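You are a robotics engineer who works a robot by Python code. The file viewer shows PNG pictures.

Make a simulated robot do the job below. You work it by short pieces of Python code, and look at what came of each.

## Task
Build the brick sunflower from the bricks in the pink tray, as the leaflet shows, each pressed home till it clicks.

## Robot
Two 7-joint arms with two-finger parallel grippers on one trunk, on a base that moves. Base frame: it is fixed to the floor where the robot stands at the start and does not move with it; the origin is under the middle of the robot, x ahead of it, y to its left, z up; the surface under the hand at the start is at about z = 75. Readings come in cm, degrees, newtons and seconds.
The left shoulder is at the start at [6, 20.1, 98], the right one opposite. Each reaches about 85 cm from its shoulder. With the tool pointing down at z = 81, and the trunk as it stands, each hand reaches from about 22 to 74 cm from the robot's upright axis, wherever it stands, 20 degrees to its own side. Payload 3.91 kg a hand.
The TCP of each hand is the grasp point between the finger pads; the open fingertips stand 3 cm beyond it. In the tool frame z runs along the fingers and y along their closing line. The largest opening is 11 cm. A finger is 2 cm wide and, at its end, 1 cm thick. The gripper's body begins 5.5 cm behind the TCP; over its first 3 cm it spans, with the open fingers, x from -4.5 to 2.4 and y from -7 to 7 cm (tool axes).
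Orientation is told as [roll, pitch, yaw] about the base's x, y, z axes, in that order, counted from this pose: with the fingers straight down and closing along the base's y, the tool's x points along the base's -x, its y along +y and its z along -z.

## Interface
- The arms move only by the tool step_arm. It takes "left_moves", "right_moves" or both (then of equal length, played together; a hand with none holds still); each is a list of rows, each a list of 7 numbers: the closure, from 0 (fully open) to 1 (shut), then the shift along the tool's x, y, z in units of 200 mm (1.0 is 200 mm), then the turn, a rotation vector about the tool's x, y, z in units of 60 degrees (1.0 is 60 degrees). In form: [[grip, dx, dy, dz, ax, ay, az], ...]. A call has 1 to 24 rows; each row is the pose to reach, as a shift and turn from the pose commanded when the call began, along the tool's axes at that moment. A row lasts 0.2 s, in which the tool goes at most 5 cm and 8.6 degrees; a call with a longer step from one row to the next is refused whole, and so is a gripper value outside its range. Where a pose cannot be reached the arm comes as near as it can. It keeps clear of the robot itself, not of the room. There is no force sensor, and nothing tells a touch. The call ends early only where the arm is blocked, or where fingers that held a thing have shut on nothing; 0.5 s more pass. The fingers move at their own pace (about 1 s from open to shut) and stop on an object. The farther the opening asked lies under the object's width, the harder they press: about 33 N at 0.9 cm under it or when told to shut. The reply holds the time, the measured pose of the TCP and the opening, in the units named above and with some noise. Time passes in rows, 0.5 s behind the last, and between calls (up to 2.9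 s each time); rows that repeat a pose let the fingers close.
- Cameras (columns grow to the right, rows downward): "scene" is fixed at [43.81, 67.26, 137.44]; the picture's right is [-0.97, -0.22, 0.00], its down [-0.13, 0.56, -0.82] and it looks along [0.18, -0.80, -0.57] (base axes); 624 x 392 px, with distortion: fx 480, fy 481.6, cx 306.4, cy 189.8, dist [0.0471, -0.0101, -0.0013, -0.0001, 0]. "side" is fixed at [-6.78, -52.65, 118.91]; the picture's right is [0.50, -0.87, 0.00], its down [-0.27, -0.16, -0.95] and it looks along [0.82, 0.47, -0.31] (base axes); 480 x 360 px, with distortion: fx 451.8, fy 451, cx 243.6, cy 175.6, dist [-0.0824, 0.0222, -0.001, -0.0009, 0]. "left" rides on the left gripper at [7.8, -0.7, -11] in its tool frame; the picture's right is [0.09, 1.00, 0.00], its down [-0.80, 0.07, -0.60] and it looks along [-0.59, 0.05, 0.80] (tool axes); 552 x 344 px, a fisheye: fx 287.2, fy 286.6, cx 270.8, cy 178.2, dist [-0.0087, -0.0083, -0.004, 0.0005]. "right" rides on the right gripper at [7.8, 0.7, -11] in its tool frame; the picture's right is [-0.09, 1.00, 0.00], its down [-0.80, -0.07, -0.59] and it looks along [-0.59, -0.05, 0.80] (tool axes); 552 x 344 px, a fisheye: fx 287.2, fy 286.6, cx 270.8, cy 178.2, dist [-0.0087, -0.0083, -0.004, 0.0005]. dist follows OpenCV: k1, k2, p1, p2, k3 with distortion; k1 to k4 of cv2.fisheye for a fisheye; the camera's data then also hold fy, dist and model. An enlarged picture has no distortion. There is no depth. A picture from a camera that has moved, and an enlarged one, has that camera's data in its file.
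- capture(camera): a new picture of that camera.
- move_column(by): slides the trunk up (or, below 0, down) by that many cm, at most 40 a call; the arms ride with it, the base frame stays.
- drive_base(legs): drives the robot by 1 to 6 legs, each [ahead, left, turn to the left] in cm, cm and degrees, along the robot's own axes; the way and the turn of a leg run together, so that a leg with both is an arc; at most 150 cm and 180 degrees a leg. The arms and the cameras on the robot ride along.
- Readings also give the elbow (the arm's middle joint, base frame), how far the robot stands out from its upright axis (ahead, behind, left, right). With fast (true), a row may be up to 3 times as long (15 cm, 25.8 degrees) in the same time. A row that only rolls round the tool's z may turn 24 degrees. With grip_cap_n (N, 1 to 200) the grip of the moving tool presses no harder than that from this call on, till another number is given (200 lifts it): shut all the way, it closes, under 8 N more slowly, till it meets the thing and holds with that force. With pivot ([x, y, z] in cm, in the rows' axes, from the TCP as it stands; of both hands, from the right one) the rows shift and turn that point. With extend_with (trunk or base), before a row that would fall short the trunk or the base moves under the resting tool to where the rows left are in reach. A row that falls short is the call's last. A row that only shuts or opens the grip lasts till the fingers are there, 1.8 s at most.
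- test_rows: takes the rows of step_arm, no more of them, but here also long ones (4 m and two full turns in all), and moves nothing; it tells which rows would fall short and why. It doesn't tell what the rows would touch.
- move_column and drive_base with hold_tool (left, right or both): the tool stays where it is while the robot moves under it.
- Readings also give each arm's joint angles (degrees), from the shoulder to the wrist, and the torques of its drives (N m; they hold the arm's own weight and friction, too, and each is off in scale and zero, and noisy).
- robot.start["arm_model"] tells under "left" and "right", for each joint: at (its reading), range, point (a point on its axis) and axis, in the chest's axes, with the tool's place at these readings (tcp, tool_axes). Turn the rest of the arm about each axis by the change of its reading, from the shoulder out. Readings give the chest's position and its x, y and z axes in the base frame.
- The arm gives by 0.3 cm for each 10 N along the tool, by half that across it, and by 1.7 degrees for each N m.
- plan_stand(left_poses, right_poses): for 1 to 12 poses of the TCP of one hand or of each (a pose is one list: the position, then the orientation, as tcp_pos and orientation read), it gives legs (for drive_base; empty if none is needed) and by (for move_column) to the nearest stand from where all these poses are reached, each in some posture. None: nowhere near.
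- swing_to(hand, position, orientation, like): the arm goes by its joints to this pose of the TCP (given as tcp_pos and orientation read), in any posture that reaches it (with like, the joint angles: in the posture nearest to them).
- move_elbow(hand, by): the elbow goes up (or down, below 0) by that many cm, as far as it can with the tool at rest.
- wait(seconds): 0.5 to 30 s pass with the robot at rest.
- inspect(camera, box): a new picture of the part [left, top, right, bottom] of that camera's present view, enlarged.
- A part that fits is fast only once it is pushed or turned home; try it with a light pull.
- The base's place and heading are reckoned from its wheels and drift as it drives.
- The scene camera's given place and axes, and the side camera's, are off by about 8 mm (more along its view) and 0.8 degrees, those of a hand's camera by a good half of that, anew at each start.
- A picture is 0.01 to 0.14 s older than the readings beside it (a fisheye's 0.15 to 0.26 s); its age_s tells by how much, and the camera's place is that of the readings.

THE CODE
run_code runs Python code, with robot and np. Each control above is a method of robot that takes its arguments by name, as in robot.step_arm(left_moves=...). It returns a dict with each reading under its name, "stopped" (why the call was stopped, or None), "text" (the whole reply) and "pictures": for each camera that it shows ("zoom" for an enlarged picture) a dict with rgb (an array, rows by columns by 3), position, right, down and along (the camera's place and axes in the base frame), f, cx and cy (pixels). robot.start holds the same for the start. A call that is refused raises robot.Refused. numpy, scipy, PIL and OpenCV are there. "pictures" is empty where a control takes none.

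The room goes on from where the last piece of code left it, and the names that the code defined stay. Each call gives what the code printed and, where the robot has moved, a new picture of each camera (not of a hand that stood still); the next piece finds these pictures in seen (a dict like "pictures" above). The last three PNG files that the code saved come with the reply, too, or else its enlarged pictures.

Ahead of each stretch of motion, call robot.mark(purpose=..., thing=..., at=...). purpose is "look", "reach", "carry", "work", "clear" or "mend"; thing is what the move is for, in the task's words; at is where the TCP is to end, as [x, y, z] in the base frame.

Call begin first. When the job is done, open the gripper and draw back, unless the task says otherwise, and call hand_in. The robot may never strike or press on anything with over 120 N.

Request:
begin()

```text
The code runs in /workdir/runs/start0.
time_s: 0.0
left_tcp_pos: [42.44, 13.64, 98.82]
left_orientation: [0.0, 0.1, 0.0]
left_finger_gap: 10.98
left_joint angles: [-19.2, 18.8, 1.6, 98.2, -20.3, 71.4, 28.7]
left_joint torques: [-3.24, -8.24, 3.18, -6.3, 0.05, 0.06, 0.2]
left_elbow: [16.41, 27.71, 129.38]
right_tcp_pos: [44.58, -15.41, 102.55]
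right_orientation: [0.0, 0.1, 0.1]
right_finger_gap: 10.97
right_joint angles: [-19.0, 19.2, -0.4, 89.4, -19.2, 78.6, 23.7]
right_joint torques: [-4.6, -8.86, 1.68, -5.81, -0.04, 0.04, 0.02]
right_elbow: [16.43, -27.38, 129.07]
trunk travel left (down, up): [-42.4, 16.6]
robot x, y, heading: [-0.5, -0.17, -0.0]
stands out: [49.6, 28.7, 34.7, 34.7]
chest position: [0.25, -0.02, 98.0]
chest axes: [[1.0, 0.0, -0.0017], [0.0, 1.0, 0.0], [0.0017, 0.0, 1.0]]
at 0 s; pictures: scene, right, left, side
```

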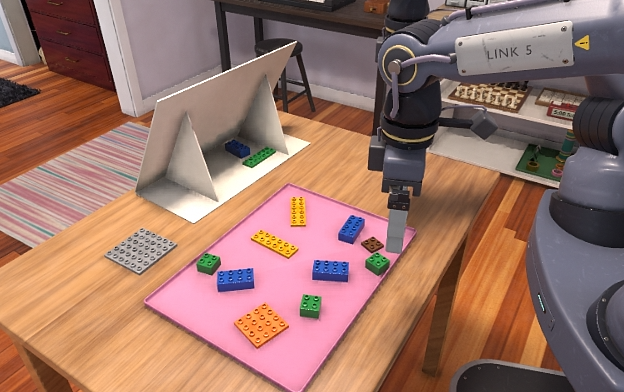

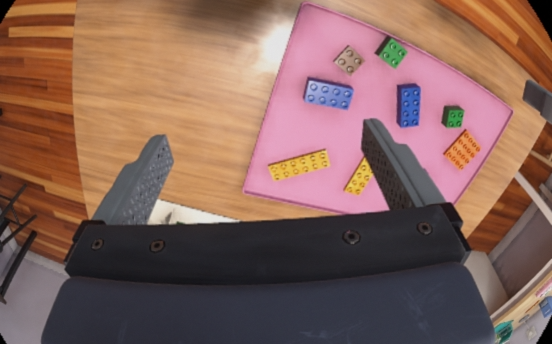

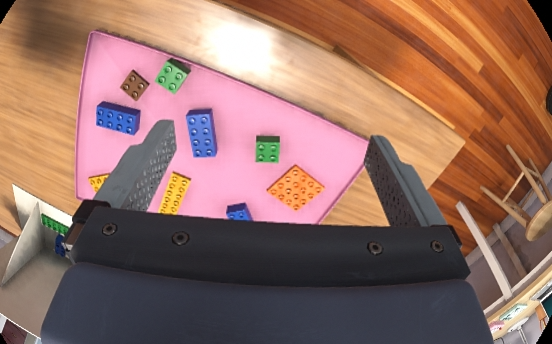

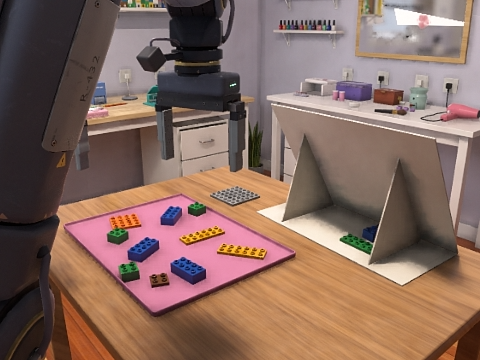

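```python
import json
s=robot.start
print(s.keys())
print(s['text'] if 'text' in s else '')
print(s['arm_model'])
for k,v in s['pictures'].items():
    print(k,{a:(b if a!='rgb' else b.shape) for a,b in v.items()})
r=robot.inspect(camera='scene',box=[90,20,330,240])
r=robot.inspect(camera='scene',box=[170,170,420,370])
r=robot.inspect(camera='side',box=[240,90,470,300])
print(r['text']); print({a:(b if a!='rgb' else b.shape) for a,b in r['pictures']['zoom'].items()})
```

```text
dict_keys(['stopped', 'text', 'time_s', 'left_tcp_pos', 'left_orientation', 'left_finger_gap', 'left_joint angles', 'left_joint torques', 'left_elbow', 'right_tcp_pos', 'right_orientation', 'right_finger_gap', 'right_joint angles', 'right_joint torques', 'right_elbow', 'trunk travel left (down, up)', 'robot x, y, heading', 'stands out', 'chest position', 'chest axes', 'pictures', 'arm_model'])
time_s: 0.0
left_tcp_pos: [42.44, 13.64, 98.82]
left_orientation: [0.0, 0.1, 0.0]
left_finger_gap: 10.98
left_joint angles: [-19.2, 18.8, 1.6, 98.2, -20.3, 71.4, 28.7]
left_joint torques: [-3.24, -8.24, 3.18, -6.3, 0.05, 0.06, 0.2]
left_elbow: [16.41, 27.71, 129.38]
right_tcp_pos: [44.58, -15.41, 102.55]
right_orientation: [0.0, 0.1, 0.1]
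right_finger_gap: 10.97
right_joint angles: [-19.0, 19.2, -0.4, 89.4, -19.2, 78.6, 23.7]
right_joint torques: [-4.6, -8.86, 1.68, -5.81, -0.04, 0.04, 0.02]
right_elbow: [16.43, -27.38, 129.07]
trunk travel left (down, up): [-42.4, 16.6]
robot x, y, heading: [-0.5, -0.17, -0.0]
stands out: [49.6, 28.7, 34.7, 34.7]
chest position: [0.25, -0.02, 98.0]
chest axes: [[1.0, 0.0, -0.0017], [0.0, 1.0, 0.0], [0.0017, 0.0, 1.0]]
{'left': {'at': [-19.17, 18.83, 1.58, 98.2, -20.33, 71.44, 28.67], 'range': [[-129.0, 129.0], [-84.0, 118.0], [-147.0, 147.0], [2.0, 152.0], [-164.0, 164.0], [-115.0, 115.0], [-172.0, 172.0]], 'point': [[5.86, 14.62, -15.09], [5.83, 20.14, 0.03], [8.91, 22.43, 9.42], [16.09, 27.75, 31.33], [24.4, 23.21, 28.17], [42.06, 13.56, 21.46], [42.08, 13.56, 14.46]], 'axis': [[-0.0016, 0.3429, 0.9394], [0.329, 0.8873, -0.3234], [-0.3033, -0.225, -0.926], [0.3536, 0.8758, -0.3286], [-0.8326, 0.4548, 0.3163], [0.4797, 0.8774, 0.0011], [-0.0024, 0.0001, 1.0]], 'slides': [False, False, False, False, False, False, False], 'tcp': [42.11, 13.56, 0.96], 'tool_axes': [[-1.0, 0.0, -0.0024], [0.0, 1.0, -0.0001], [0.0024, -0.0001, -1.0]]}, 'right': {'at': [-19.01, 19.2, -0.38, 89.45, -19.22, 78.62, 23.66], 'range': [[-129.0, 129.0], [-84.0, 118.0], [-147.0, 147.0], [2.0, 152.0], [-164.0, 164.0], [-115.0, 115.0], [-172.0, 172.0]], 'point': [[5.86, -14.62, -15.09], [5.83, -20.14, 0.03], [8.97, -22.4, 9.41], [16.29, -27.68, 31.28], [25.26, -23.75, 29.33], [44.32, -15.4, 25.19], [44.33, -15.4, 18.19]], 'axis': [[0.0016, 0.3429, -0.9394], [-0.3262, 0.8882, 0.3236], [0.3093, -0.2232, 0.9244], [-0.3203, 0.8908, 0.3223], [0.8984, 0.3936, -0.1951], [-0.4014, 0.9159, -0.0007], [0.0024, 0.0003, -1.0]], 'slides': [False, False, False, False, False, False, False], 'tcp': [44.37, -15.4, 4.69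], 'tool_axes': [[-1.0, -0.0001, -0.0024], [-0.0001, 1.0, 0.0003], [0.0024, 0.0003, -1.0]]}}
scene {'position': array([ 43.81,  67.26, 137.44]), 'right': array([-0.9749, -0.2229,  0.    ]), 'down': array([-0.1274,  0.5573, -0.8205]), 'along': array([ 0.1829, -0.7999, -0.5716]), 'f': 480.0, 'cx': 306.4, 'cy': 189.8, 'fy': 481.6, 'dist': array([ 0.0471, -0.0101, -0.0013, -0.0001,  0.    ]), 'model': 'radial', 'age_s': 0.053, 'rgb': (392, 624, 3)}
right {'position': array([ 36.86, -14.63, 113.39]), 'right': array([0.0869, 0.9962, 0.0012]), 'down': array([ 0.8004, -0.0706,  0.5952]), 'along': array([ 0.5932, -0.0508, -0.8035]), 'f': 287.2, 'cx': 270.8, 'cy': 178.2, 'fy': 286.6, 'dist': array([-0.0087, -0.0083, -0.004 ,  0.0005]), 'model': 'fisheye', 'age_s': 0.233, 'rgb': (344, 552, 3)}
left {'position': array([ 34.63,  12.79, 109.75]), 'right': array([-8.640e-02,  9.962e-01,  2.000e-04]), 'down': array([0.8016, 0.0694, 0.5939]), 'along': array([ 0.5917,  0.0514, -0.8046]), 'f': 287.2, 'cx': 270.8, 'cy': 178.2, 'fy': 286.6, 'dist': array([-0.0087, -0.0083, -0.004 ,  0.0005]), 'model': 'fisheye', 'age_s': 0.17, 'rgb': (344, 552, 3)}
side {'position': array([ -6.78, -52.65, 118.91]), 'right': array([ 0.4995, -0.8663,  0.    ]), 'down': array([-0.27  , -0.1557, -0.9502]), 'along': array([ 0.8231,  0.4747, -0.3117]), 'f': 451.8, 'cx': 243.6, 'cy': 175.6, 'fy': 451.0, 'dist': array([-0.0824,  0.0222, -0.001 , -0.0009,  0.    ]), 'model': 'radial', 'age_s': 0.047, 'rgb': (360, 480, 3)}
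1.66 times; it has an f, cx and cy of its own
{'position': array([ -6.78, -52.65, 118.91]), 'right': array([ 0.4995, -0.8663,  0.    ]), 'down': array([-0.27  , -0.1557, -0.9502]), 'along': array([ 0.8231,  0.4747, -0.3117]), 'f': 749.6, 'cx': 52.4, 'cy': 145.4, 'age_s': 0.047, 'rgb': (358, 480, 3)}
at 0 s; pictures: 002_zoom.png, 003_zoom.png, 004_zoom.png
```

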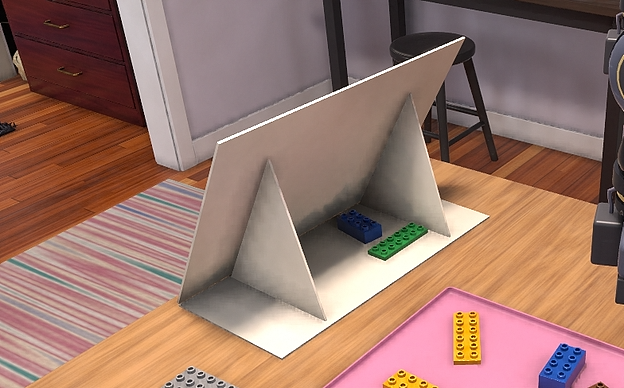

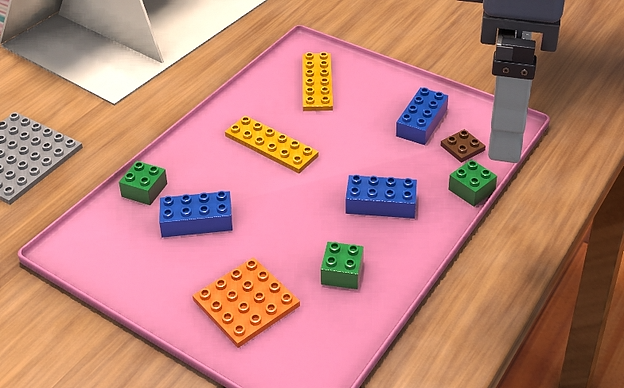

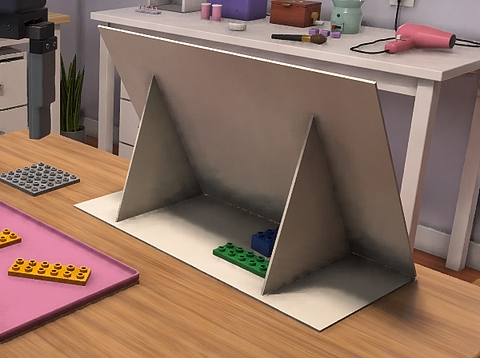

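```python
import cv2
from scipy.spatial.transform import Rotation as Rot
from PIL import Image
def ray(p,uv):
    uv=np.array(uv,float).reshape(-1,1,2)
    K=np.array([[p['f'],0,p['cx']],[0,p.get('fy',p['f']),p['cy']],[0,0,1]])
    if p.get('model')=='fisheye': n=cv2.fisheye.undistortPoints(uv,K,np.array(p['dist'],float))
    elif 'dist' in p: n=cv2.undistortPoints(uv,K,np.array(p['dist'],float))
    else: n=cv2.undistortPoints(uv,K,np.zeros(5))
    n=n.reshape(-1,2)
    d=n[:,:1]*p['right']+n[:,1:]*p['down']+p['along']
    return d/np.linalg.norm(d,axis=1,keepdims=True)
def onz(p,uv,z):
    d=ray(p,uv); o=np.array(p['position'])
    return o+d*((z-o[2])/d[:,2:])
def proj(p,X):
    X=np.array(X,float).reshape(-1,3)-p['position']
    c=np.stack([X@p['right'],X@p['down'],X@p['along']],1)
    K=np.array([[p['f'],0,p['cx']],[0,p.get('fy',p['f']),p['cy']],[0,0,1]])
    if p.get('model')=='fisheye': u,_=cv2.fisheye.projectPoints(c.reshape(-1,1,3),np.zeros(3),np.zeros(3),K,np.array(p['dist'],float))
    else: u,_=cv2.projectPoints(c,np.zeros(3),np.zeros(3),K,np.array(p.get('dist',np.zeros(5)),float))
    return u.reshape(-1,2)
def tri(obs):
    A=np.zeros((3,3));b=np.zeros(3)
    for p,uv in obs:
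        d=ray(p,uv)[0];M=np.eye(3)-np.outer(d,d);A+=M;b+=M@p['position']
    X=np.linalg.solve(A,b)
    return X,[round(float(np.linalg.norm(np.cross(X-p['position'],ray(p,uv)[0]))),2) for p,uv in obs]
np.set_printoptions(precision=2,suppress=True,linewidth=160)
P0=robot.start['pictures']
z1=robot.inspect(camera='scene',box=[90,20,330,240])['pictures']['zoom']
z3=robot.inspect(camera='side',box=[240,90,470,300])['pictures']['zoom']
print('top left',tri([(z1,(218,143)),(z3,(98,27))]))
print('top right',tri([(z1,(464,37)),(z3,(376,83))]))
print('base near left',tri([(z1,(281,358)),(z3,(74,205))]))
print('base near right',tri([(z1,(490,215)),(z3,(320,331))]))
print('far left',onz(z1,[(179,303)],75),'far right',onz(z3,[(416,278)],75))
sc=P0['scene']
print('table',onz(sc,[(0,269),(135,190),(279,111),(501,173),(0,322),(85,391),(370,391)],75))
print('table side',onz(P0['side'],[(458,247),(479,254),(226,166),(60,206),(147,359)],75))
print('tray',onz(sc,[(144,302),(289,184),(417,231),(300,391)],76))
print('plate',onz(sc,[(105,256),(141,229),(177,245),(139,273)],75.5))
```

```text
top left (array([ 87.99,  -5.19, 101.31]), [0.53, 0.53])
top right (array([ 71.83, -44.08, 101.13]), [0.55, 0.55])
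base near left (array([84.24, -3.56, 75.23]), [0.47, 0.47])
base near right (array([ 67.78, -42.4 ,  74.94]), [0.31, 0.31])
far left [[101.09 -10.72  75.  ]] far right [[ 86.35 -50.18  75.  ]]
table [[112.37  16.77  75.  ]
 [101.54 -11.38  75.  ]
 [ 80.8  -58.04  75.  ]
 [ 20.25 -37.17  75.  ]
 [103.57  27.12  75.  ]
 [ 83.16  35.06  75.  ]
 [ 43.93  26.32  75.  ]]
table side [[ 89.56 -49.89  75.  ]
 [ 88.25 -54.15  75.  ]
 [115.15  24.45  75.  ]
 [ 63.03  42.99  75.  ]
 [ 30.75 -15.38  75.  ]]
tray [[ 82.61  19.18  76.  ]
 [ 67.85 -20.08  76.  ]
 [ 38.83  -9.68  76.  ]
 [ 53.43  29.17  76.  ]]
plate [[95.56 10.09 75.5 ]
 [92.99  1.42 75.5 ]
 [83.85  4.3  75.5 ]
 [87.17 12.77 75.5 ]]
at 0 s; pictures: 005_zoom.png, 006_zoom.png
```

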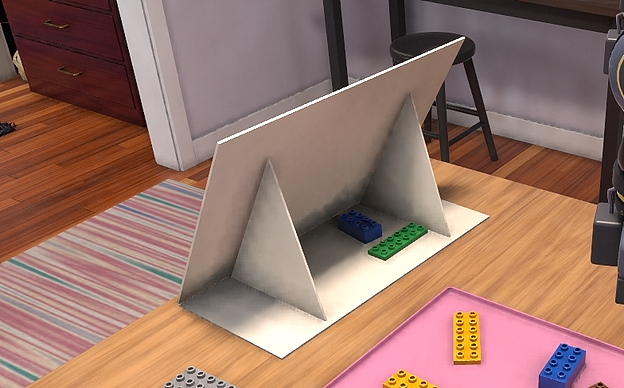

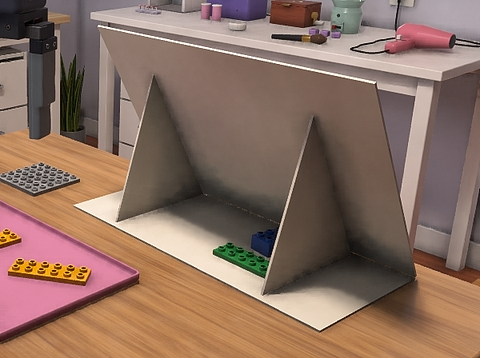

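```python
r=robot.inspect(camera='scene',box=[380,120,624,392])
r=robot.inspect(camera='side',box=[340,0,480,80])
r=robot.inspect(camera='scene',box=[95,220,190,280])
```

```text
at 0 s; pictures: 007_zoom.png, 008_zoom.png, 009_zoom.png
```

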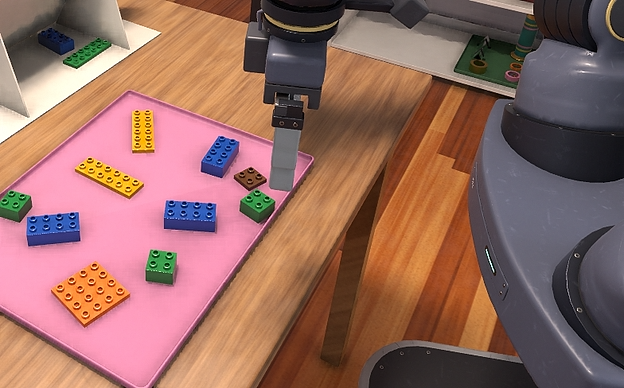

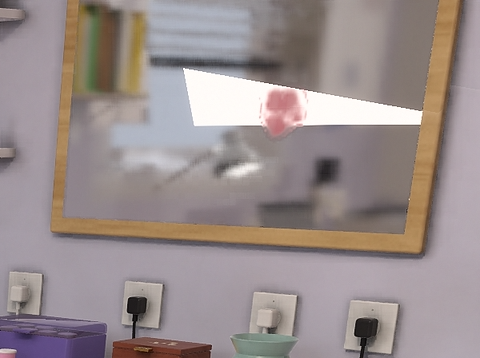

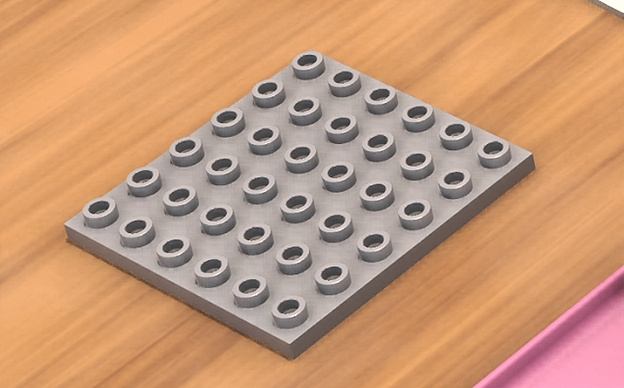

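```python
r=robot.inspect(camera='left',box=[90,45,240,170])
r=robot.inspect(camera='left',box=[235,120,345,220])
r=robot.inspect(camera='left',box=[340,120,480,250])
```

```text
at 0 s; pictures: 010_zoom.png, 011_zoom.png, 012_zoom.png
```

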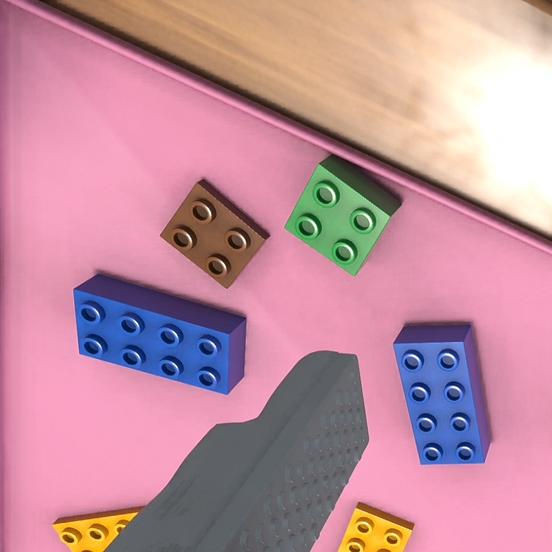

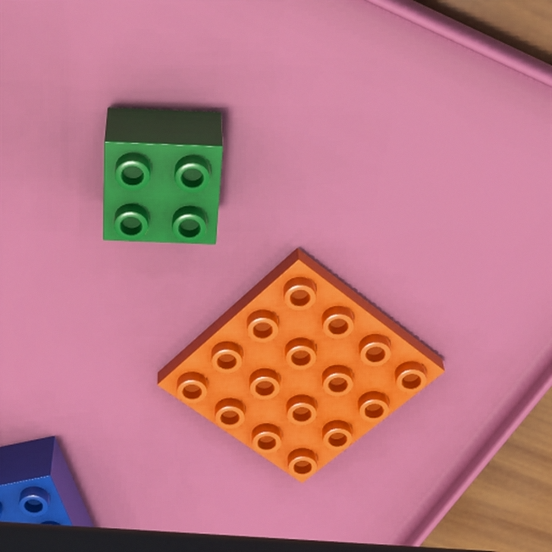

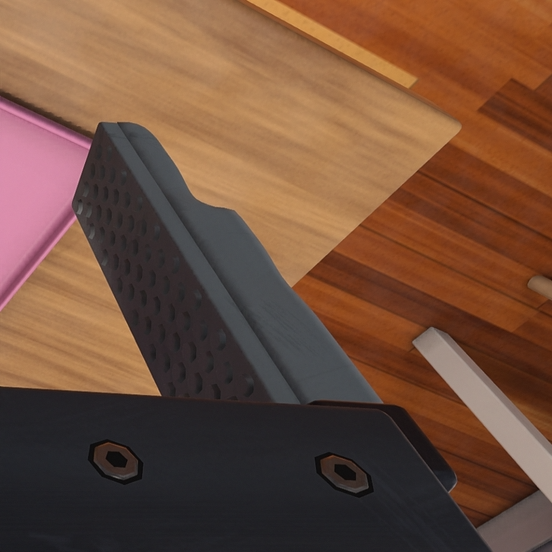

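```python
zz=robot.inspect(camera='scene',box=[400,200,624,392])['pictures']['zoom']
L0=P0['left'];R0=P0['right']
print('table corner left near',onz(L0,[(465,140)],75))
print('leg foot right near',onz(sc,[(430,374)],0))
print('base top',onz(sc,[(450,390),(460,370),(480,361),(560,372)],30))
for z in (70,75,80,85): print('torso',z,onz(sc,[(527,250),(527,290),(540,330),(570,385),(545,195)],z).tolist())
print('white leg',onz(L0,[(460,205)],0),'stool',onz(L0,[(510,146),(480,177)],0))
AM=robot.start['arm_model']
def fk(hand,q,full=False):
    m=AM[hand];R=np.eye(3);t=np.zeros(3);pts=[]
    for i in range(7):
        a=np.array(m['axis'][i]);a=a/np.linalg.norm(a);p=np.array(m['point'][i])
        pts.append(R@p+t)
        Ri=Rot.from_rotvec(a*np.radians(q[i]-m['at'][i])).as_matrix()
        t=t+R@(p-Ri@p);R=R@Ri
    T=np.array(m['tool_axes']).T
    return (R@np.array(m['tcp'])+t,R@T,np.array(pts)) if full else (R@np.array(m['tcp'])+t,R@T)
print(fk('left',robot.start['left_joint angles']))
bricks0={'g1':(208,260),'g2':(311,302),'g3':(377,260),'b1':(236,275),'b2':(331,267),'b3':(351,226),'y1':(274,242),'y2':(298,209),'o':(261,323),'br':(373,243)}
for k,v in bricks0.items(): print(k,onz(sc,[v],77.4 if k[0] in 'gb' and k!='br' else 76.3))
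print(robot.plan_stand(left_poses=[[89.8,7.1,80,0,0,-20],[89.8,7.1,92,0,0,-20],[89.8,7.1,90,0,0,70],[45,-5,79,0,0,0],[55,14,79,0,0,0]]))
```

```text
table corner left near [[49.78 45.73 75.  ]]
leg foot right near [[ 26.   -33.18   0.  ]]
base top [[ 25.11  -7.92  30.  ]
 [ 22.54 -14.17  30.  ]
 [ 17.47 -18.06  30.  ]
 [ -1.66 -19.44  30.  ]]
torso 70 [[16.09678961748989, -16.081752571103493, 70.0], [17.701435114159686, -4.327352537051141, 70.0], [16.909781020706184, 4.923732238390471, 70.0], [14.256265038153895, 14.887827905649722, 70.0], [9.195811256842653, -37.67206573674186, 70.0]]
torso 75 [[18.151446377759022, -9.90279701274767, 75.0], [19.637123495375604, 0.9801320816507513, 75.0], [18.904162617628916, 9.545341651321188, 75.0], [16.44737824706894, 18.770699502205943, 75.0], [11.762106389045897, -29.89240487251128, 75.0]]
torso 80 [[20.206103138028162, -3.723841454391831, 80.0], [21.572811876591526, 6.28761670035265, 80.0], [20.89854421455165, 14.166951064251904, 80.0], [18.638491455983985, 22.653571098762164, 80.0], [14.328401521249141, -22.112744008280714, 80.0]]
torso 85 [[22.260759898297295, 2.455114103964007, 85.0], [23.50850025780744, 11.595101319054535, 85.0], [22.89292581147438, 18.788560477182628, 85.0], [20.82960466489903, 26.536442695318385, 85.0], [16.894696653452385, -14.33308314405015, 85.0]]
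white leg [[125.76 137.56   0.  ]] stool [[ 80.25 155.8    0.  ]
 [103.89 141.89   0.  ]]
(array([42.11, 13.52,  0.99]), array([[-1., -0.,  0.],
       [-0.,  1., -0.],
       [-0., -0., -1.]]))
g1 [[75.41  8.76 77.4 ]]
g2 [[55.14 14.31 77.4 ]]
g3 [[45.65  1.97 77.4 ]]
b1 [[69.21 11.21 77.4 ]]
b2 [[53.42  5.6  77.4 ]]
b3 [[51.66 -6.57 77.4 ]]
y1 [[65.55  0.2  76.3 ]]
y2 [[ 63.53 -11.03  76.3 ]]
o [[62.17 19.35 76.3 ]]
br [[46.92 -3.77 76.3 ]]
{'stopped': None, 'text': 'legs: [[15.0, 7.5, 0.0], [0.0, 0.0, -60.0]]\nby: 10.0', 'legs': [[15.0, 7.5, 0.0], [0.0, 0.0, -60.0]], 'by': 10.0, 'pictures': {}}
at 0 s; pictures: scene, side, 013_zoom.png
```

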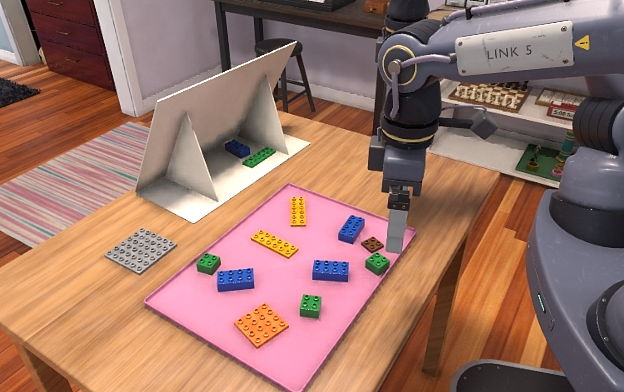

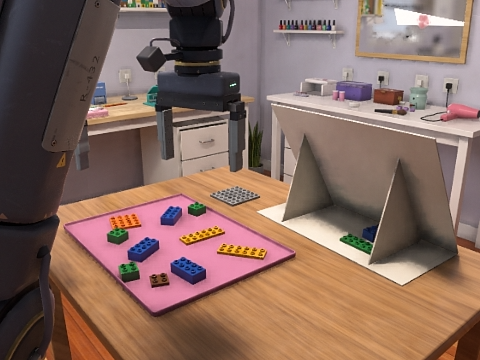

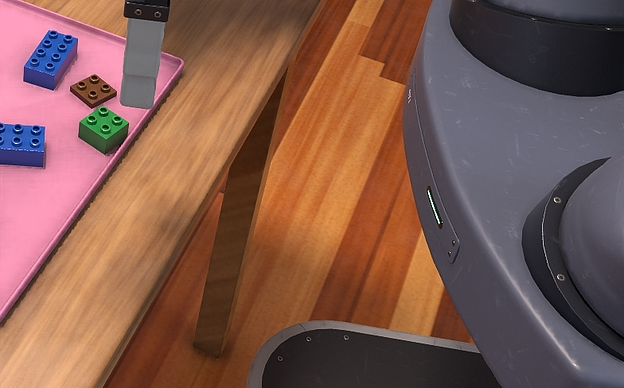

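```python
from scipy.optimize import least_squares
RB=np.diag([-1.,1,-1])
def ori2R(o): return Rot.from_euler('xyz',o,degrees=True).as_matrix()@RB
def R2ori(R): return Rot.from_matrix(R@RB).as_euler('xyz',degrees=True)
def Rz(a): return Rot.from_euler('z',a,degrees=True).as_matrix()
TH=-19.6
def nt(n,t,z): return Rz(TH)@np.array([n,t,z],float)
def tont(p): return np.array(p)@Rz(TH)
def ik(hand,p,R,cp,cR,q0):
    pl=cR.T@(np.array(p)-cp);Rl=cR.T@R;rg=np.array(AM[hand]['range'])
    def f(q):
        a,b=fk(hand,q)
        return np.r_[a-pl,30*Rot.from_matrix(b@Rl.T).as_rotvec(),0.002*(q-q0)]
    s=least_squares(f,np.clip(q0,rg[:,0]+1,rg[:,1]-1),bounds=(rg[:,0],rg[:,1]))
    return s.x,np.linalg.norm(s.fun[:6])
cp=nt(6.5,20,108);cR=Rz(TH-45)
q0=np.array(robot.start['left_joint angles'])
for nm,p,y in [('plate',[89.8,7.1,79],-19.6),('plate',[89.8,7.1,79],-109.6),('plate hi',[89.8,7.1,96],-19.6),('g3',[45.6,2,79],-30),('br',[46.9,-3.8,78.5],-45),('o',[62,19,78.5],-45),('y2',[63.5,-11,78.5],-70),('g2',[55,14,79],0),('g2',[55,14,79],-90)]:
    q,e=ik('left',p,ori2R([0,0,y]),cp,cR,q0);print(nm,y,q,round(e,2),tont(cp+cR@fk('left',q,True)[2][3]))
r=robot.inspect(camera='side',box=[120,20,290,185])
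r=robot.inspect(camera='scene',box=[350,160,450,260])
```

```text
plate -19.6 [ 50.42  57.68  -3.23  52.27 -11.79  54.8   -1.22] 0.0 [ 56.73  36.27 117.49]
plate -109.6 [ 56.57  58.04  11.27  52.28 -26.45  56.65 -84.74] 0.0 [ 56.26  39.19 116.66]
plate hi -19.6 [44.57 41.44 -7.22 52.31 -8.68 71.36 -2.64] 0.0 [ 52.69  35.45 126.48]
g3 -30 [-10.64  49.07 -28.03 138.2   -8.11  -6.61  34.64] 0.0 [ 44.83  14.63 130.49]
br -45 [-11.94  50.44 -24.86 127.63 -18.72   3.43  34.05] 0.0 [ 44.51  13.75 130.14]
o -45 [ 56.65  31.7   -8.57 125.43 -40.86   6.87  -3.67] 0.0 [ 48.57  40.07 129.97]
y2 -70 [ 19.57  50.15  -2.63  94.71 -32.7   32.08   0.96] 0.0 [ 53.16  23.88 125.43]
g2 0 [ 29.06  35.72 -25.84 137.13 -16.1   -5.54  32.33] 0.0 [ 50.06  30.97 130.55]
g2 -90 [ 21.55  38.35 -34.54 137.13 -52.21  -8.91 -19.7 ] 0.0 [ 50.18  27.9  130.32]
at 0 s; pictures: 016_zoom.png, 017_zoom.png
```

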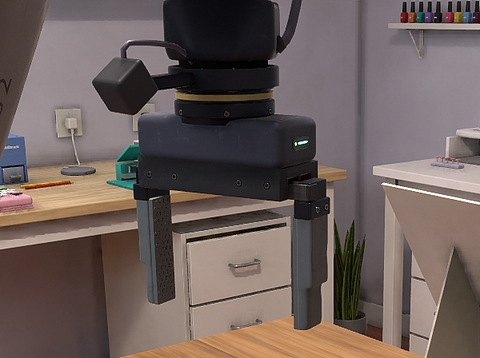

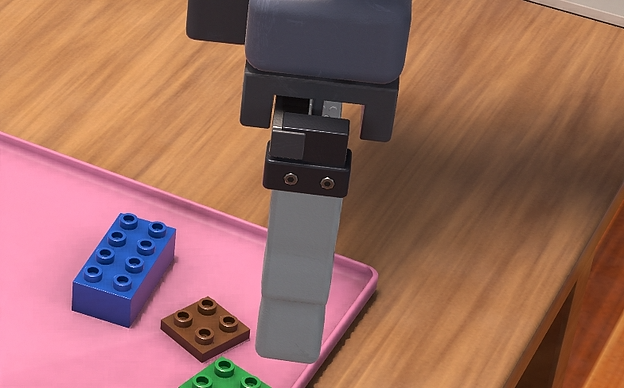

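```python
for i in range(3):
    r=robot.capture(camera='left'); p=r['pictures']['left']; print(r.keys(),p['position'].tolist(),p['along'].tolist())
DIM={'g1':(2,2,1.92),'g2':(2,2,1.92),'g3':(2,2,1.92),'b1':(4,2,1.92),'b2':(4,2,1.92),'b3':(4,2,1.92),'y1':(6,2,.64),'y2':(6,2,.64),'o':(4,4,.64),'br':(2,2,.64),'base':(6,6,.64)}
C0={k:onz(sc,[v],75.4+DIM[k][2])[0] for k,v in bricks0.items()}; C0['base']=np.array([89.8,7.1,75.6])
def zoomat(cam,X,rad,p=None):
    if p is None: p=robot.capture(camera=cam)['pictures'][cam]
    X=np.array(X,float);u=proj(p,X)[0];H,W=p['rgb'].shape[:2]
    h=p['f']*rad/np.linalg.norm(X-p['position'])
    box=[max(0,u[0]-h),max(0,u[1]-h),min(W,u[0]+h),min(H,u[1]+h)]
    z=robot.inspect(camera=cam,box=[int(round(b)) for b in box])['pictures']['zoom'];z['cam']=cam;z['parent']={k:v for k,v in p.items() if k!='rgb'}
    return z
Z0={}
vis={'scene':list(DIM),'side':list(DIM),'left':['g2','g3','br','b2','b3','o'],'right':['g2','g3','br','b2','b3','o','y2']}
for cam,ks in vis.items():
    for k in ks:
        Z0[cam,k]=zoomat(cam,C0[k],0.8*np.hypot(*DIM[k][:2])+1.2,P0[cam])
print({k:(v['f'],v['rgb'].shape) for k,v in Z0.items()})
def sheet(ims,name,cols=3,w=420):
    ims=[cv2.resize(np.ascontiguousarray(i),(w,int(i.shape[0]*w/i.shape[1])),interpolation=cv2.INTER_AREA) for i in ims]
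    h=max(i.shape[0] for i in ims);rows=(len(ims)+cols-1)//cols
    S=np.zeros((rows*h,cols*w,3),np.uint8)
    for j,i in enumerate(ims): S[j//cols*h:j//cols*h+i.shape[0],j%cols*w:j%cols*w+w]=i
    Image.fromarray(S).save(name)
sheet([Z0[c,k]['rgb'] for c in ('scene','side') for k in ('g2','br','y2')],'a.png',3,500)
z=Z0['left','g2'];print({k:v for k,v in z.items() if k!='rgb'})
```

```text
dict_keys(['stopped', 'text', 'taken', 'pictures']) [34.63, 12.79, 109.75] [0.5917, 0.0514, -0.8046]
dict_keys(['stopped', 'text', 'taken', 'pictures']) [34.63, 12.79, 109.75] [0.5917, 0.0514, -0.8046]
dict_keys(['stopped', 'text', 'taken', 'pictures']) [34.63, 12.79, 109.75] [0.5917, 0.0514, -0.8046]
{('scene', 'g1'): (5062.7, (388, 624, 3)), ('scene', 'g2'): (4587.4, (388, 624, 3)), ('scene', 'g3'): (4929.4, (388, 624, 3)), ('scene', 'b1'): (3468.9, (388, 624, 3)), ('scene', 'b2'): (3608.1, (388, 624, 3)), ('scene', 'b3'): (3902.5, (388, 624, 3)), ('scene', 'y1'): (2926.8, (388, 624, 3)), ('scene', 'y2'): (3117.7, (388, 624, 3)), ('scene', 'o'): (2768.3, (388, 624, 3)), ('scene', 'br'): (5203.3, (388, 624, 3)), ('scene', 'base'): (2378.7, (388, 624, 3)), ('side', 'g1'): (5544.8, (358, 480, 3)), ('side', 'g2'): (5136.9, (358, 480, 3)), ('side', 'g3'): (4255.6, (358, 480, 3)), ('side', 'b1'): (4011.1, (358, 480, 3)), ('side', 'b2'): (3452.8, (358, 480, 3)), ('side', 'b3'): (3116.1, (358, 480, 3)), ('side', 'y1'): (2809.6, (358, 480, 3)), ('side', 'y2'): (2625.7, (358, 480, 3)), ('side', 'o'): (3390.7, (358, 480, 3)), ('side', 'br'): (4265.2, (358, 480, 3)), ('side', 'base'): (2689.4, (358, 480, 3)), ('left', 'g2'): (2059.2, (552, 552, 3)), ('left', 'g3'): (2059.2, (552, 552, 3)), ('left', 'br'): (2059.2, (552, 552, 3)), ('left', 'b2'): (2000.6, (552, 552, 3)), ('left', 'b3'): (1603.1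, (552, 552, 3)), ('left', 'o'): (2059.2, (552, 552, 3)), ('right', 'g2'): (2059.2, (552, 552, 3)), ('right', 'g3'): (2059.2, (552, 552, 3)), ('right', 'br'): (2059.2, (552, 552, 3)), ('right', 'b2'): (1713.6, (552, 552, 3)), ('right', 'b3'): (1974.1, (552, 552, 3)), ('right', 'o'): (1467.3, (552, 552, 3)), ('right', 'y2'): (1967.6, (552, 552, 3))}
{'position': array([ 34.63,  12.79, 109.75]), 'right': array([-0.09,  1.  ,  0.  ]), 'down': array([0.8 , 0.07, 0.59]), 'along': array([ 0.59,  0.05, -0.8 ]), 'f': 2059.2, 'cx': 296.3, 'cy': 422.8, 'age_s': 0.17, 'cam': 'left', 'parent': {'position': array([ 34.63,  12.79, 109.75]), 'right': array([-0.09,  1.  ,  0.  ]), 'down': array([0.8 , 0.07, 0.59]), 'along': array([ 0.59,  0.05, -0.8 ]), 'f': 287.2, 'cx': 270.8, 'cy': 178.2, 'fy': 286.6, 'dist': array([-0.01, -0.01, -0.  ,  0.  ]), 'model': 'fisheye', 'age_s': 0.17}}
at 0 s; pictures: a.png
```

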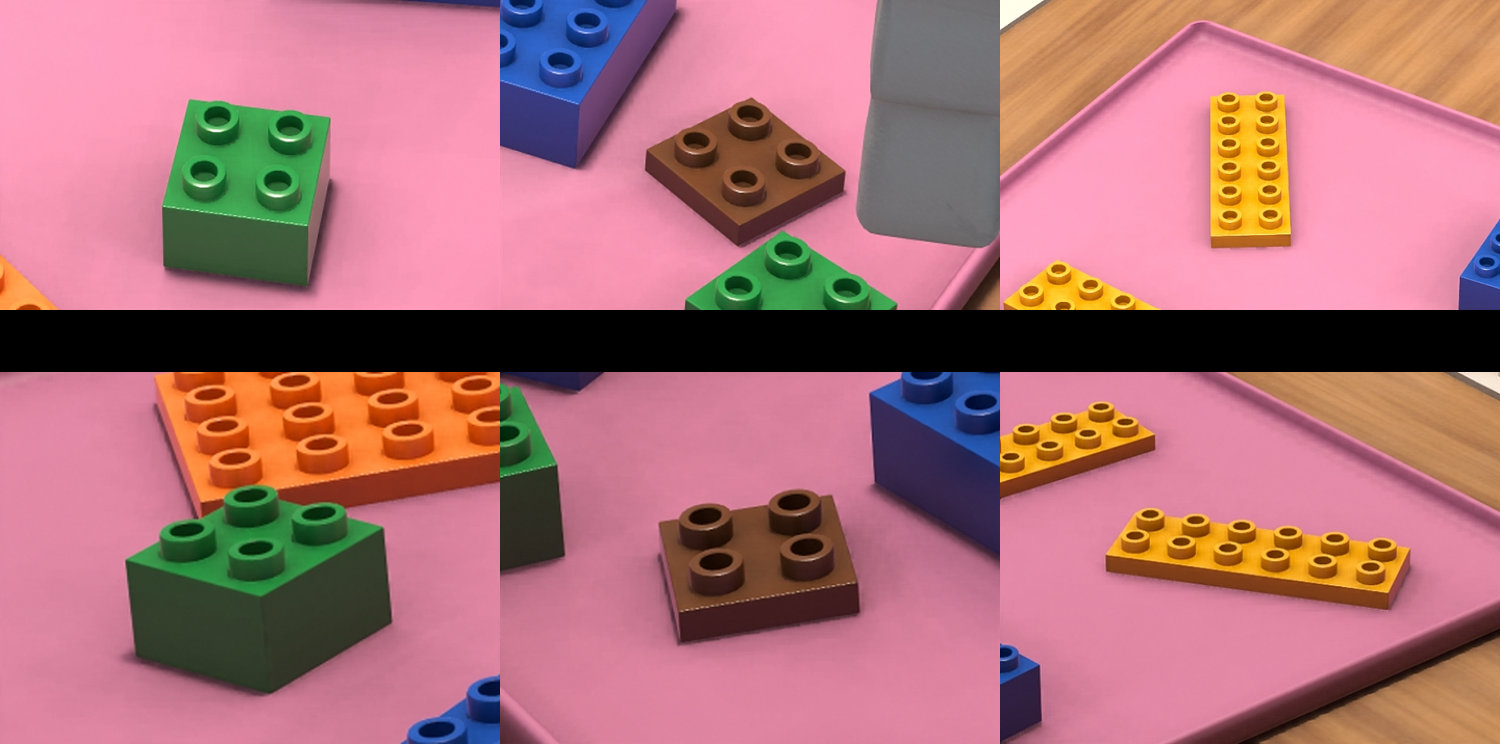

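```python
from scipy.ndimage import map_coordinates, gaussian_filter
from scipy.optimize import minimize
G=dict(pitch=1.6,gap=0.01,ro=0.47,ri=0.29,sh=0.36,hb=1.92,hp=0.64)
def model(nx,ny,tall,g=None):
    """points (origin: middle of the top face), tangents, two face normals, kind"""
    g=g or G;P=[];T=[];N1=[];N2=[];K=[]
    h=g['hb'] if tall else g['hp'];a=nx*g['pitch']/2-g['gap'];b=ny*g['pitch']/2-g['gap'];up=[0,0,1]
    for s in (-1,1):
        for u in np.linspace(-1,1,nx*8+2)[1:-1]:
            P+=[[u*a,s*b,0],[u*a,s*b,-h]];T+=[[1,0,0]]*2;N1+=[up,[0,s,0]];N2+=[[0,s,0]]*2;K+=[0,1]
        for u in np.linspace(-1,1,ny*8+2)[1:-1]:
            P+=[[s*a,u*b,0],[s*a,u*b,-h]];T+=[[0,1,0]]*2;N1+=[up,[s,0,0]];N2+=[[s,0,0]]*2;K+=[0,1]
        for s2 in (-1,1):
            for u in np.linspace(0,1,10 if tall else 5)[1:-1]:
                P+=[[s*a,s2*b,-u*h]];T+=[up];N1+=[[s,0,0]];N2+=[[0,s2,0]];K+=[2]
    S=np.array([[(i-(nx-1)/2)*g['pitch'],(j-(ny-1)/2)*g['pitch']] for i in range(nx) for j in range(ny)])
    for c in S:
        for t in np.arange(16)*np.pi/8:
            for r,k in ((g['ri'],3),(g['ro'],4)):
                P+=[[c[0]+r*np.cos(t),c[1]+r*np.sin(t),g['sh']]];T+=[[-np.sin(t),np.cos(t),0]];N1+=[up];N2+=[up];K+=[k]
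    return dict(P=np.array(P),T=np.array(T,float),N1=np.array(N1,float),N2=np.array(N2,float),K=np.array(K),S=S)
def mod(k,g=None): return model(DIM[k][0],DIM[k][1],DIM[k][2]>1,g)
def camR(p):
    M=np.stack([p['right'],p['down'],p['along']],1);U,_,V=np.linalg.svd(M);return U@V
def pin(z,c): return c[:,:2]/c[:,2:]*z['f']+[z['cx'],z['cy']]
def visible(m,cb):
    d=cb-m['P'];v=((d*m['N1']).sum(1)>0.05*np.linalg.norm(d,axis=1))|((d*m['N2']).sum(1)>0.05*np.linalg.norm(d,axis=1))
    for fr in (0.3,0.6,1.0):
        q=m['P'][:,:2]+d[:,:2]/d[:,2:]*G['sh']*fr
        v&=~((m['K']==0)&(np.linalg.norm(q[:,None]-m['S'][None],axis=2).min(1)<G['ro']+0.08))
    return v
def grads(z,s):
    I=np.sqrt(z['rgb'].astype(np.float32)+10)*16;I=cv2.GaussianBlur(I,(0,0),s)
    return cv2.Sobel(I,cv2.CV_32F,1,0)/8,cv2.Sobel(I,cv2.CV_32F,0,1)/8
def samp(I,u):
    sh=u.shape[:-1];u2=u.astype(np.float32).reshape(sh[0],-1,2)
    return cv2.remap(I,u2[...,0].copy(),u2[...,1].copy(),cv2.INTER_LINEAR,borderMode=cv2.BORDER_CONSTANT).reshape(*sh,-1)
def pn(z,m,R,t,idx):
    c=m['P'][idx]@R.T+t;u=pin(z,c);d=pin(z,c+0.01*m['T'][idx]@R.T)-u
    n=np.stack([-d[:,1],d[:,0]],1);return u,n/np.linalg.norm(n,axis=1,keepdims=True)
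def tocam(z,R,t): C=camR(z);return C.T@R,C.T@(t-z['position'])
def toworld(z,R,t): C=camR(z);return C@R,C@t+z['position']
def coarse(z,m,X,yaws,rng=1.5,keep=None):
    ppc=z['f']/((X-z['position'])@z['along']);gx,gy=grads(z,max(1.2,ppc*0.04));st=max(1.5,ppc*0.06)
    sh=np.arange(-rng*ppc,rng*ppc+1,st);D=np.stack(np.meshgrid(sh,sh),-1).reshape(-1,2);best=(-1,)
    for y in yaws:
        R,t=tocam(z,Rz(y),X);v=visible(m,-R.T@t)
        if keep is not None: v&=keep
        idx=np.where(v)[0];idx=np.random.RandomState(0).permutation(idx)[:200];u,n=pn(z,m,R,t,idx)
        U=u[:,None]+D[None];g=np.linalg.norm(samp(gx,U)*n[:,None,:1]+samp(gy,U)*n[:,None,1:],axis=2)
        s=np.sqrt(g).mean(0);j=s.argmax()
        if s[j]>best[0]: best=(s[j],y,R,t+np.r_[D[j]/ppc,0])
    return best
def refine(z,m,R,t,wins=(0.14,0.1,0.07,0.05),keep=None,stiff=30):
    ppc=z['f']/t[2];gx,gy=grads(z,max(0.9,ppc*0.012));R0=R.copy();t0=t.copy()
    for w in wins:
        v=visible(m,-R.T@t)
        if keep is not None: v&=keep
        idx=np.where(v)[0];u,n=pn(z,m,R,t,idx);W=max(2,w*ppc);s=np.arange(-W,W+.01,0.25)
        U=u[:,None]+s[None,:,None]*n[:,None];g=np.linalg.norm(samp(gx,U)*n[:,None,:1]+samp(gy,U)*n[:,None,1:],axis=2)
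        g=gaussian_filter(g,(0,2),mode='nearest');j=g.argmax(1);ok=(j>0)&(j<len(s)-1)&(g.max(1)>2.0)
        idx=idx[ok];uo=U[np.arange(len(U)),j][ok];n=n[ok]
        def f(x):
            Rn=Rot.from_rotvec(x[:3]).as_matrix()@R
            return np.r_[((pin(z,m['P'][idx]@Rn.T+t+x[3:])-uo)*n).sum(1),stiff*Rot.from_matrix(Rn@R0.T).as_rotvec()]
        so=least_squares(f,np.zeros(6),loss='soft_l1',f_scale=0.7);R=Rot.from_rotvec(so.x[:3]).as_matrix()@R;t=t+so.x[3:]
    return dict(z=z,R=R,t=t,idx=idx,u=uo,n=n,med=float(np.median(abs(so.fun[:-3]))),frac=float(ok.mean()),ppc=ppc)
def overlay(z,m,R,t,keep=None,im=None,col=(255,0,0)):
    im=z['rgb'].copy() if im is None else im;v=visible(m,-R.T@t)
    if keep is not None: v&=keep
    for q in pin(z,m['P'][v]@R.T+t): cv2.circle(im,(int(round(q[0]*16)),int(round(q[1]*16))),16,col,-1,cv2.LINE_AA,4)
    return im
def yawof(R): return np.degrees(np.arctan2(R[1,0]-R[0,1],R[0,0]+R[1,1]))
F0={};Y0={}
for cam,ks in vis.items():
    for k in ks:
        z=Z0[cam,k];m=mod(k)
        ys=np.arange(-90,0 if DIM[k][0]==DIM[k][1] else 90,3.) if cam=='scene' else [Y0[k]]
        b=coarse(z,m,C0[k],ys,0.8 if cam=='scene' else 2.2)
        F=refine(z,m,b[2],b[3]);F['k']=k;F0[cam,k]=F;Rw,tw=toworld(z,F['R'],F['t'])
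        if cam=='scene':Y0[k]=yawof(Rw)
        print(cam,k,tw,round(yawof(Rw),1),round(F['med'],2),round(F['frac'],2))
sheet([overlay(F0[c,k]['z'],mod(k),F0[c,k]['R'],F0[c,k]['t']) for c,k in [('scene','g2'),('scene','base'),('side','br'),('side','g3'),('left','g2'),('left','o')]],'a.png',3,560)
```

```text
scene g1 [75.93  7.78 76.4 ] -9.1 0.67 0.96
scene g2 [55.36 13.57 76.51] -87.3 0.54 0.95
scene g3 [45.57  0.88 76.47] -34.3 0.69 0.95
scene b1 [69.64 10.6  76.51] 20.1 0.37 0.91
scene b2 [53.61  4.78 76.64] 6.8 0.35 0.92
scene b3 [51.65 -7.98 76.44] 76.3 0.38 0.93
scene y1 [65.84 -0.74 75.37] -23.4 0.27 0.89
scene y2 [ 63.96 -12.48  74.83] -75.4 0.25 0.95
scene o [62.45 18.6  75.31] -36.1 0.41 0.86
scene br [47.05 -4.36 75.66] -42.2 0.43 0.89
scene base [90.57  6.15 74.83] -19.0 0.25 0.85
side g1 [75.2   7.69 78.06] -9.4 0.71 0.85
side g2 [54.64 13.54 78.03] -88.0 0.61 0.89
side g3 [45.18  1.46 77.67] -34.7 0.48 0.89
side b1 [69.23 10.75 77.9 ] 20.0 0.44 0.88
side b2 [52.93  4.77 77.97] 6.8 0.36 0.86
side b3 [50.88 -7.73 77.93] 75.8 0.32 0.88
side y1 [65.11 -0.96 76.77] -23.6 0.29 0.85
side y2 [ 63.18 -11.9   76.62] -76.0 0.26 0.84
side o [62.33 19.03 76.46] -36.5 0.31 0.87
side br [46.35 -4.67 76.63] -42.0 0.74 0.86
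side base [89.81  5.72 76.54] -19.4 0.47 0.79
left g2 [54.45 14.08 77.19] -87.6 0.74 0.91
left g3 [44.75  1.46 76.94] -34.3 0.76 0.92
left br [46.23 -4.33 75.72] -42.1 0.72 0.81
left b2 [52.82  5.16 76.97] 6.8 0.7 0.97
left b3 [50.78 -7.39 77.  ] 76.3 0.66 0.82
left o [61.57 19.   75.88] -36.2 0.36 0.89
right g2 [54.53 13.39 77.2 ] -87.5 0.55 0.86
right g3 [44.69  1.15 76.96] -35.2 0.61 0.95
right br [46.22 -4.64 75.4 ] -42.9 0.74 0.82
right b2 [52.85  4.76 76.86] 5.9 0.56 0.91
right b3 [50.51 -7.89 77.31] 75.2 0.73 0.9
right o [61.86 18.42 75.62] -37.1 0.25 0.95
right y2 [ 62.72 -12.24  75.79] -76.2 0.61 0.96
at 0 s; pictures: a.png
```

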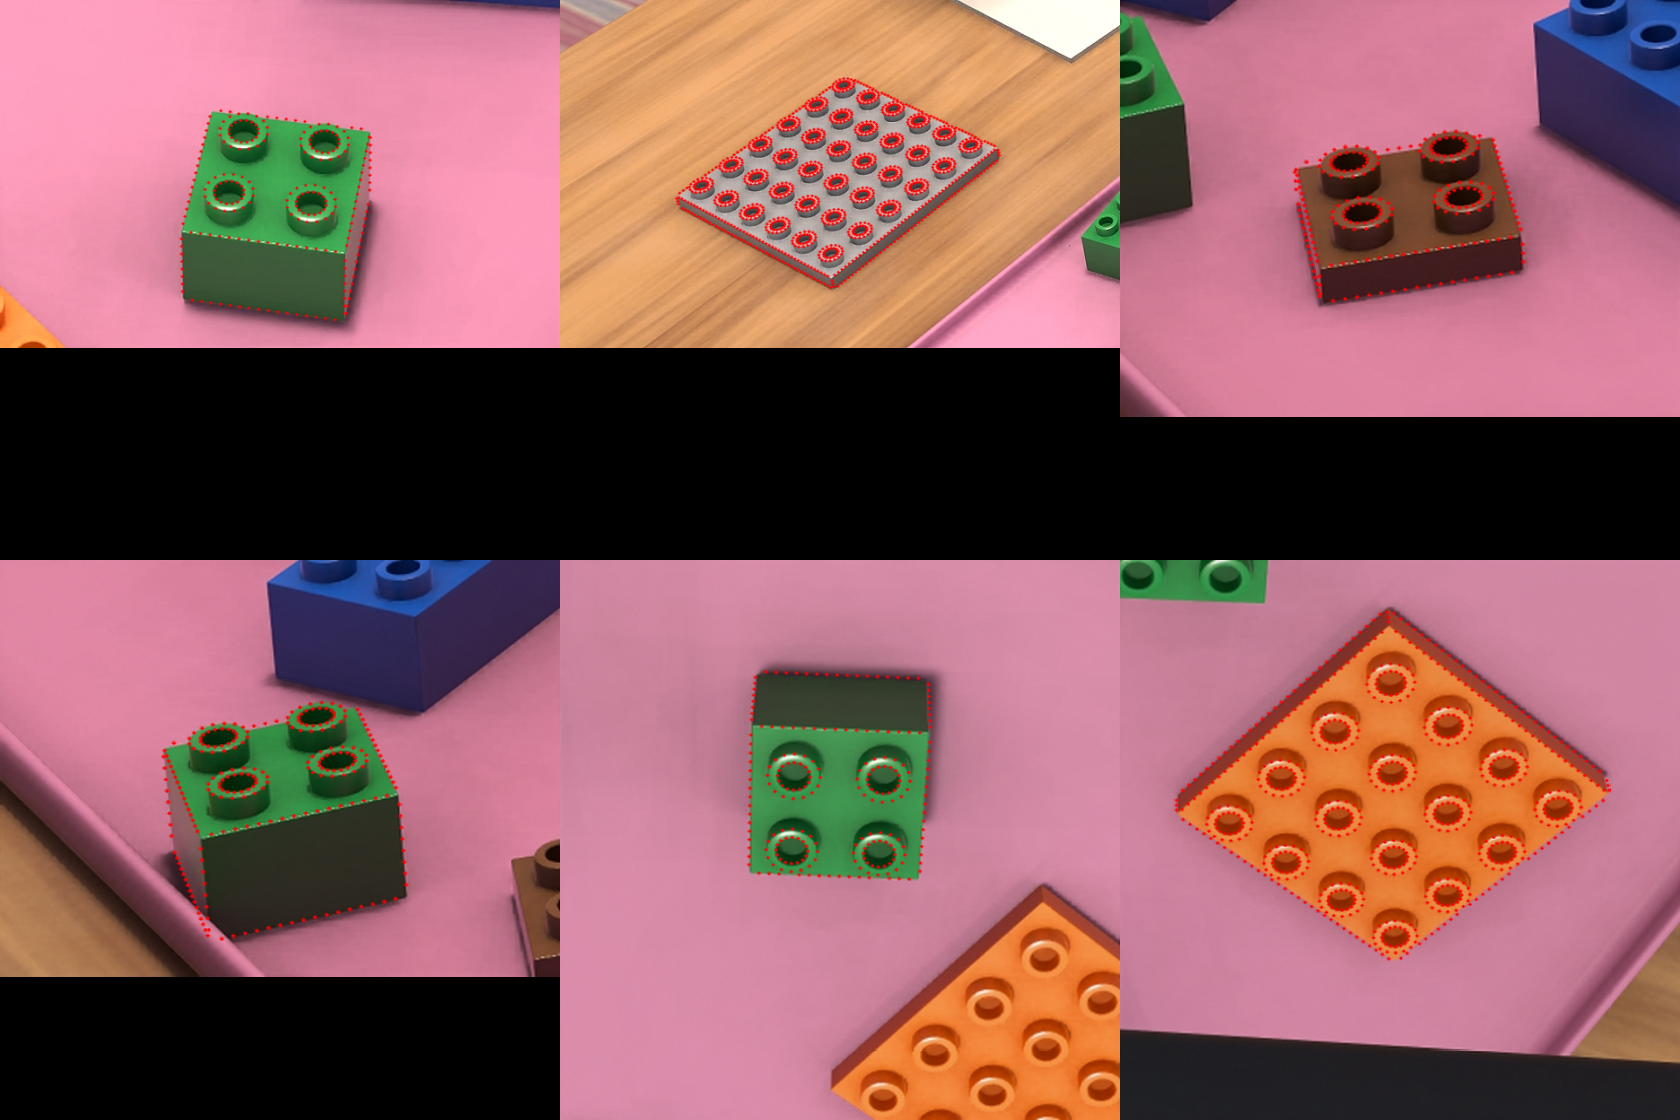

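```python
import time
from scipy.sparse import lil_matrix
KS=list(DIM);GK=['gap','ro','ri','sh','hb','hp']
def dmod(k):
    m=mod(k);return m,[ (mod(k,{**G,g:G[g]+1})['P']-m['P']) for g in GK]
def ba0(F0):
    cams=list(vis);DM={k:dmod(k) for k in KS}
    x0=np.r_[np.zeros(6*len(cams)),np.concatenate([[*toworld(F0['side',k]['z'],F0['side',k]['R'],F0['side',k]['t'])[1][:2],Y0[k]] for k in KS]),75.2,75.6,np.zeros(len(GK))]
    def un(x):
        c={cam:x[6*i:6*i+6] for i,cam in enumerate(cams)};o=6*len(cams);dg=x[-len(GK):];zf,zb=x[-len(GK)-2:-len(GK)]
        B={k:np.array([x[o+3*i],x[o+3*i+1],zb if k=='base' else zf+(G['hb']+dg[4] if DIM[k][2]>1 else G['hp']+dg[5]),x[o+3*i+2]]) for i,k in enumerate(KS)}
        return c,B,dg,zf
    def rt(F,c,b):
        C=Rot.from_rotvec(c[:3]).as_matrix()@camR(F['z']);return C.T@Rz(b[3]),C.T@(b[:3]-F['z']['position']-c[3:])
    def f(x):
        c,B,dg,zf=un(x);r=[]
        for (cam,k),F in F0.items():
            m,d=DM[k];P=(m['P']+sum(a*b for a,b in zip(dg,d)))[F['idx']];R,t=rt(F,c[cam],B[k])
            w=np.array([1,0.3 if k!='base' else 0,1,.7,.5])[m['K'][F['idx']]]
            r.append(w*((pin(F['z'],P@R.T+t)-F['u'])*F['n']).sum(1))
        for cam in cams:
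            s=1 if cam in('scene','side') else .55
            r.append(np.r_[c[cam][:3]/(.014*s),c[cam][3:]/(.8*s)]*.3)
        return np.concatenate(r)
    so=least_squares(f,x0,x_scale='jac',max_nfev=10)
    so=least_squares(f,so.x,loss='soft_l1',f_scale=.5,x_scale='jac',max_nfev=30)
    c,B,dg,zf=un(so.x)
    return c,B,dg,zf,{key:rt(F,c[key[0]],B[key[1]]) for key,F in F0.items()},np.median(abs(so.fun))
for it in range(3):
    t0=time.time();CC,MAP,dg,ZF,RT,med=ba0(F0)
    for g,d in zip(GK,dg):G[g]+=d
    print({k:round(v,3) for k,v in G.items()},ZF,med,time.time()-t0)
    for key in F0:
        F0[key]=refine(F0[key]['z'],mod(key[1]),*RT[key],wins=(0.07,0.05));F0[key]['k']=key[1]
for k in MAP:print(k,MAP[k])
for c in CC:print(c,np.degrees(CC[c][:3]),CC[c][3:])
print({k:round(F['med'],2) for k,F in F0.items()})
sheet([overlay(F0[c,k]['z'],mod(k),*RT[c,k]) for c,k in [('scene','g2'),('scene','br'),('side','br'),('left','br'),('left','g2'),('left','o')]],'a.png',3,560)
```

```text
{'pitch': 1.6, 'gap': np.float64(0.027), 'ro': np.float64(0.459), 'ri': np.float64(0.292), 'sh': np.float64(0.421), 'hb': np.float64(1.892), 'hp': np.float64(0.616)} 75.30492996092555 0.15629108981071851 2.2020456790924072
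{'pitch': 1.6, 'gap': np.float64(0.027), 'ro': np.float64(0.458), 'ri': np.float64(0.292), 'sh': np.float64(0.421), 'hb': np.float64(1.889), 'hp': np.float64(0.613)} 75.3024114530992 0.15391342398999175 1.806394100189209
{'pitch': 1.6, 'gap': np.float64(0.027), 'ro': np.float64(0.458), 'ri': np.float64(0.292), 'sh': np.float64(0.421), 'hb': np.float64(1.889), 'hp': np.float64(0.613)} 75.30365775269067 0.15358739716711006 2.015359878540039
g1 [75.19  7.68 77.19 -9.55]
g2 [ 54.72  13.7   77.19 -87.92]
g3 [ 44.85   1.23  77.19 -34.78]
b1 [68.96 10.53 77.19 19.79]
b2 [52.92  4.83 77.19  6.37]
b3 [50.84 -7.68 77.19 75.86]
y1 [ 65.13  -0.93  75.92 -23.94]
y2 [ 62.98 -11.99  75.92 -75.9 ]
o [ 61.85  18.56  75.92 -36.7 ]
br [ 46.32  -4.59  75.92 -42.54]
base [ 89.94   5.72  75.53 -19.5 ]
scene [-0.21 -0.46 -0.49] [-0.62  0.22  0.17]
side [-0.12  0.34 -0.15] [-0.05  0.17 -0.15]
left [-0.27 -0.37 -0.37] [ 0.03 -0.09 -0.07]
right [ 0.17 -0.2   0.36] [ 0.15 -0.02  0.06]
{('scene', 'g1'): 0.14, ('scene', 'g2'): 0.21, ('scene', 'g3'): 0.17, ('scene', 'b1'): 0.15, ('scene', 'b2'): 0.14, ('scene', 'b3'): 0.21, ('scene', 'y1'): 0.23, ('scene', 'y2'): 0.25, ('scene', 'o'): 0.25, ('scene', 'br'): 0.2, ('scene', 'base'): 0.24, ('side', 'g1'): 0.21, ('side', 'g2'): 0.27, ('side', 'g3'): 0.15, ('side', 'b1'): 0.24, ('side', 'b2'): 0.23, ('side', 'b3'): 0.21, ('side', 'y1'): 0.24, ('side', 'y2'): 0.25, ('side', 'o'): 0.26, ('side', 'br'): 0.2, ('side', 'base'): 0.27, ('left', 'g2'): 0.23, ('left', 'g3'): 0.49, ('left', 'br'): 0.26, ('left', 'b2'): 0.21, ('left', 'b3'): 0.18, ('left', 'o'): 0.14, ('right', 'g2'): 0.19, ('right', 'g3'): 0.31, ('right', 'br'): 0.63, ('right', 'b2'): 0.21, ('right', 'b3'): 0.31, ('right', 'o'): 0.24, ('right', 'y2'): 0.19}
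at 0 s; pictures: a.png
```

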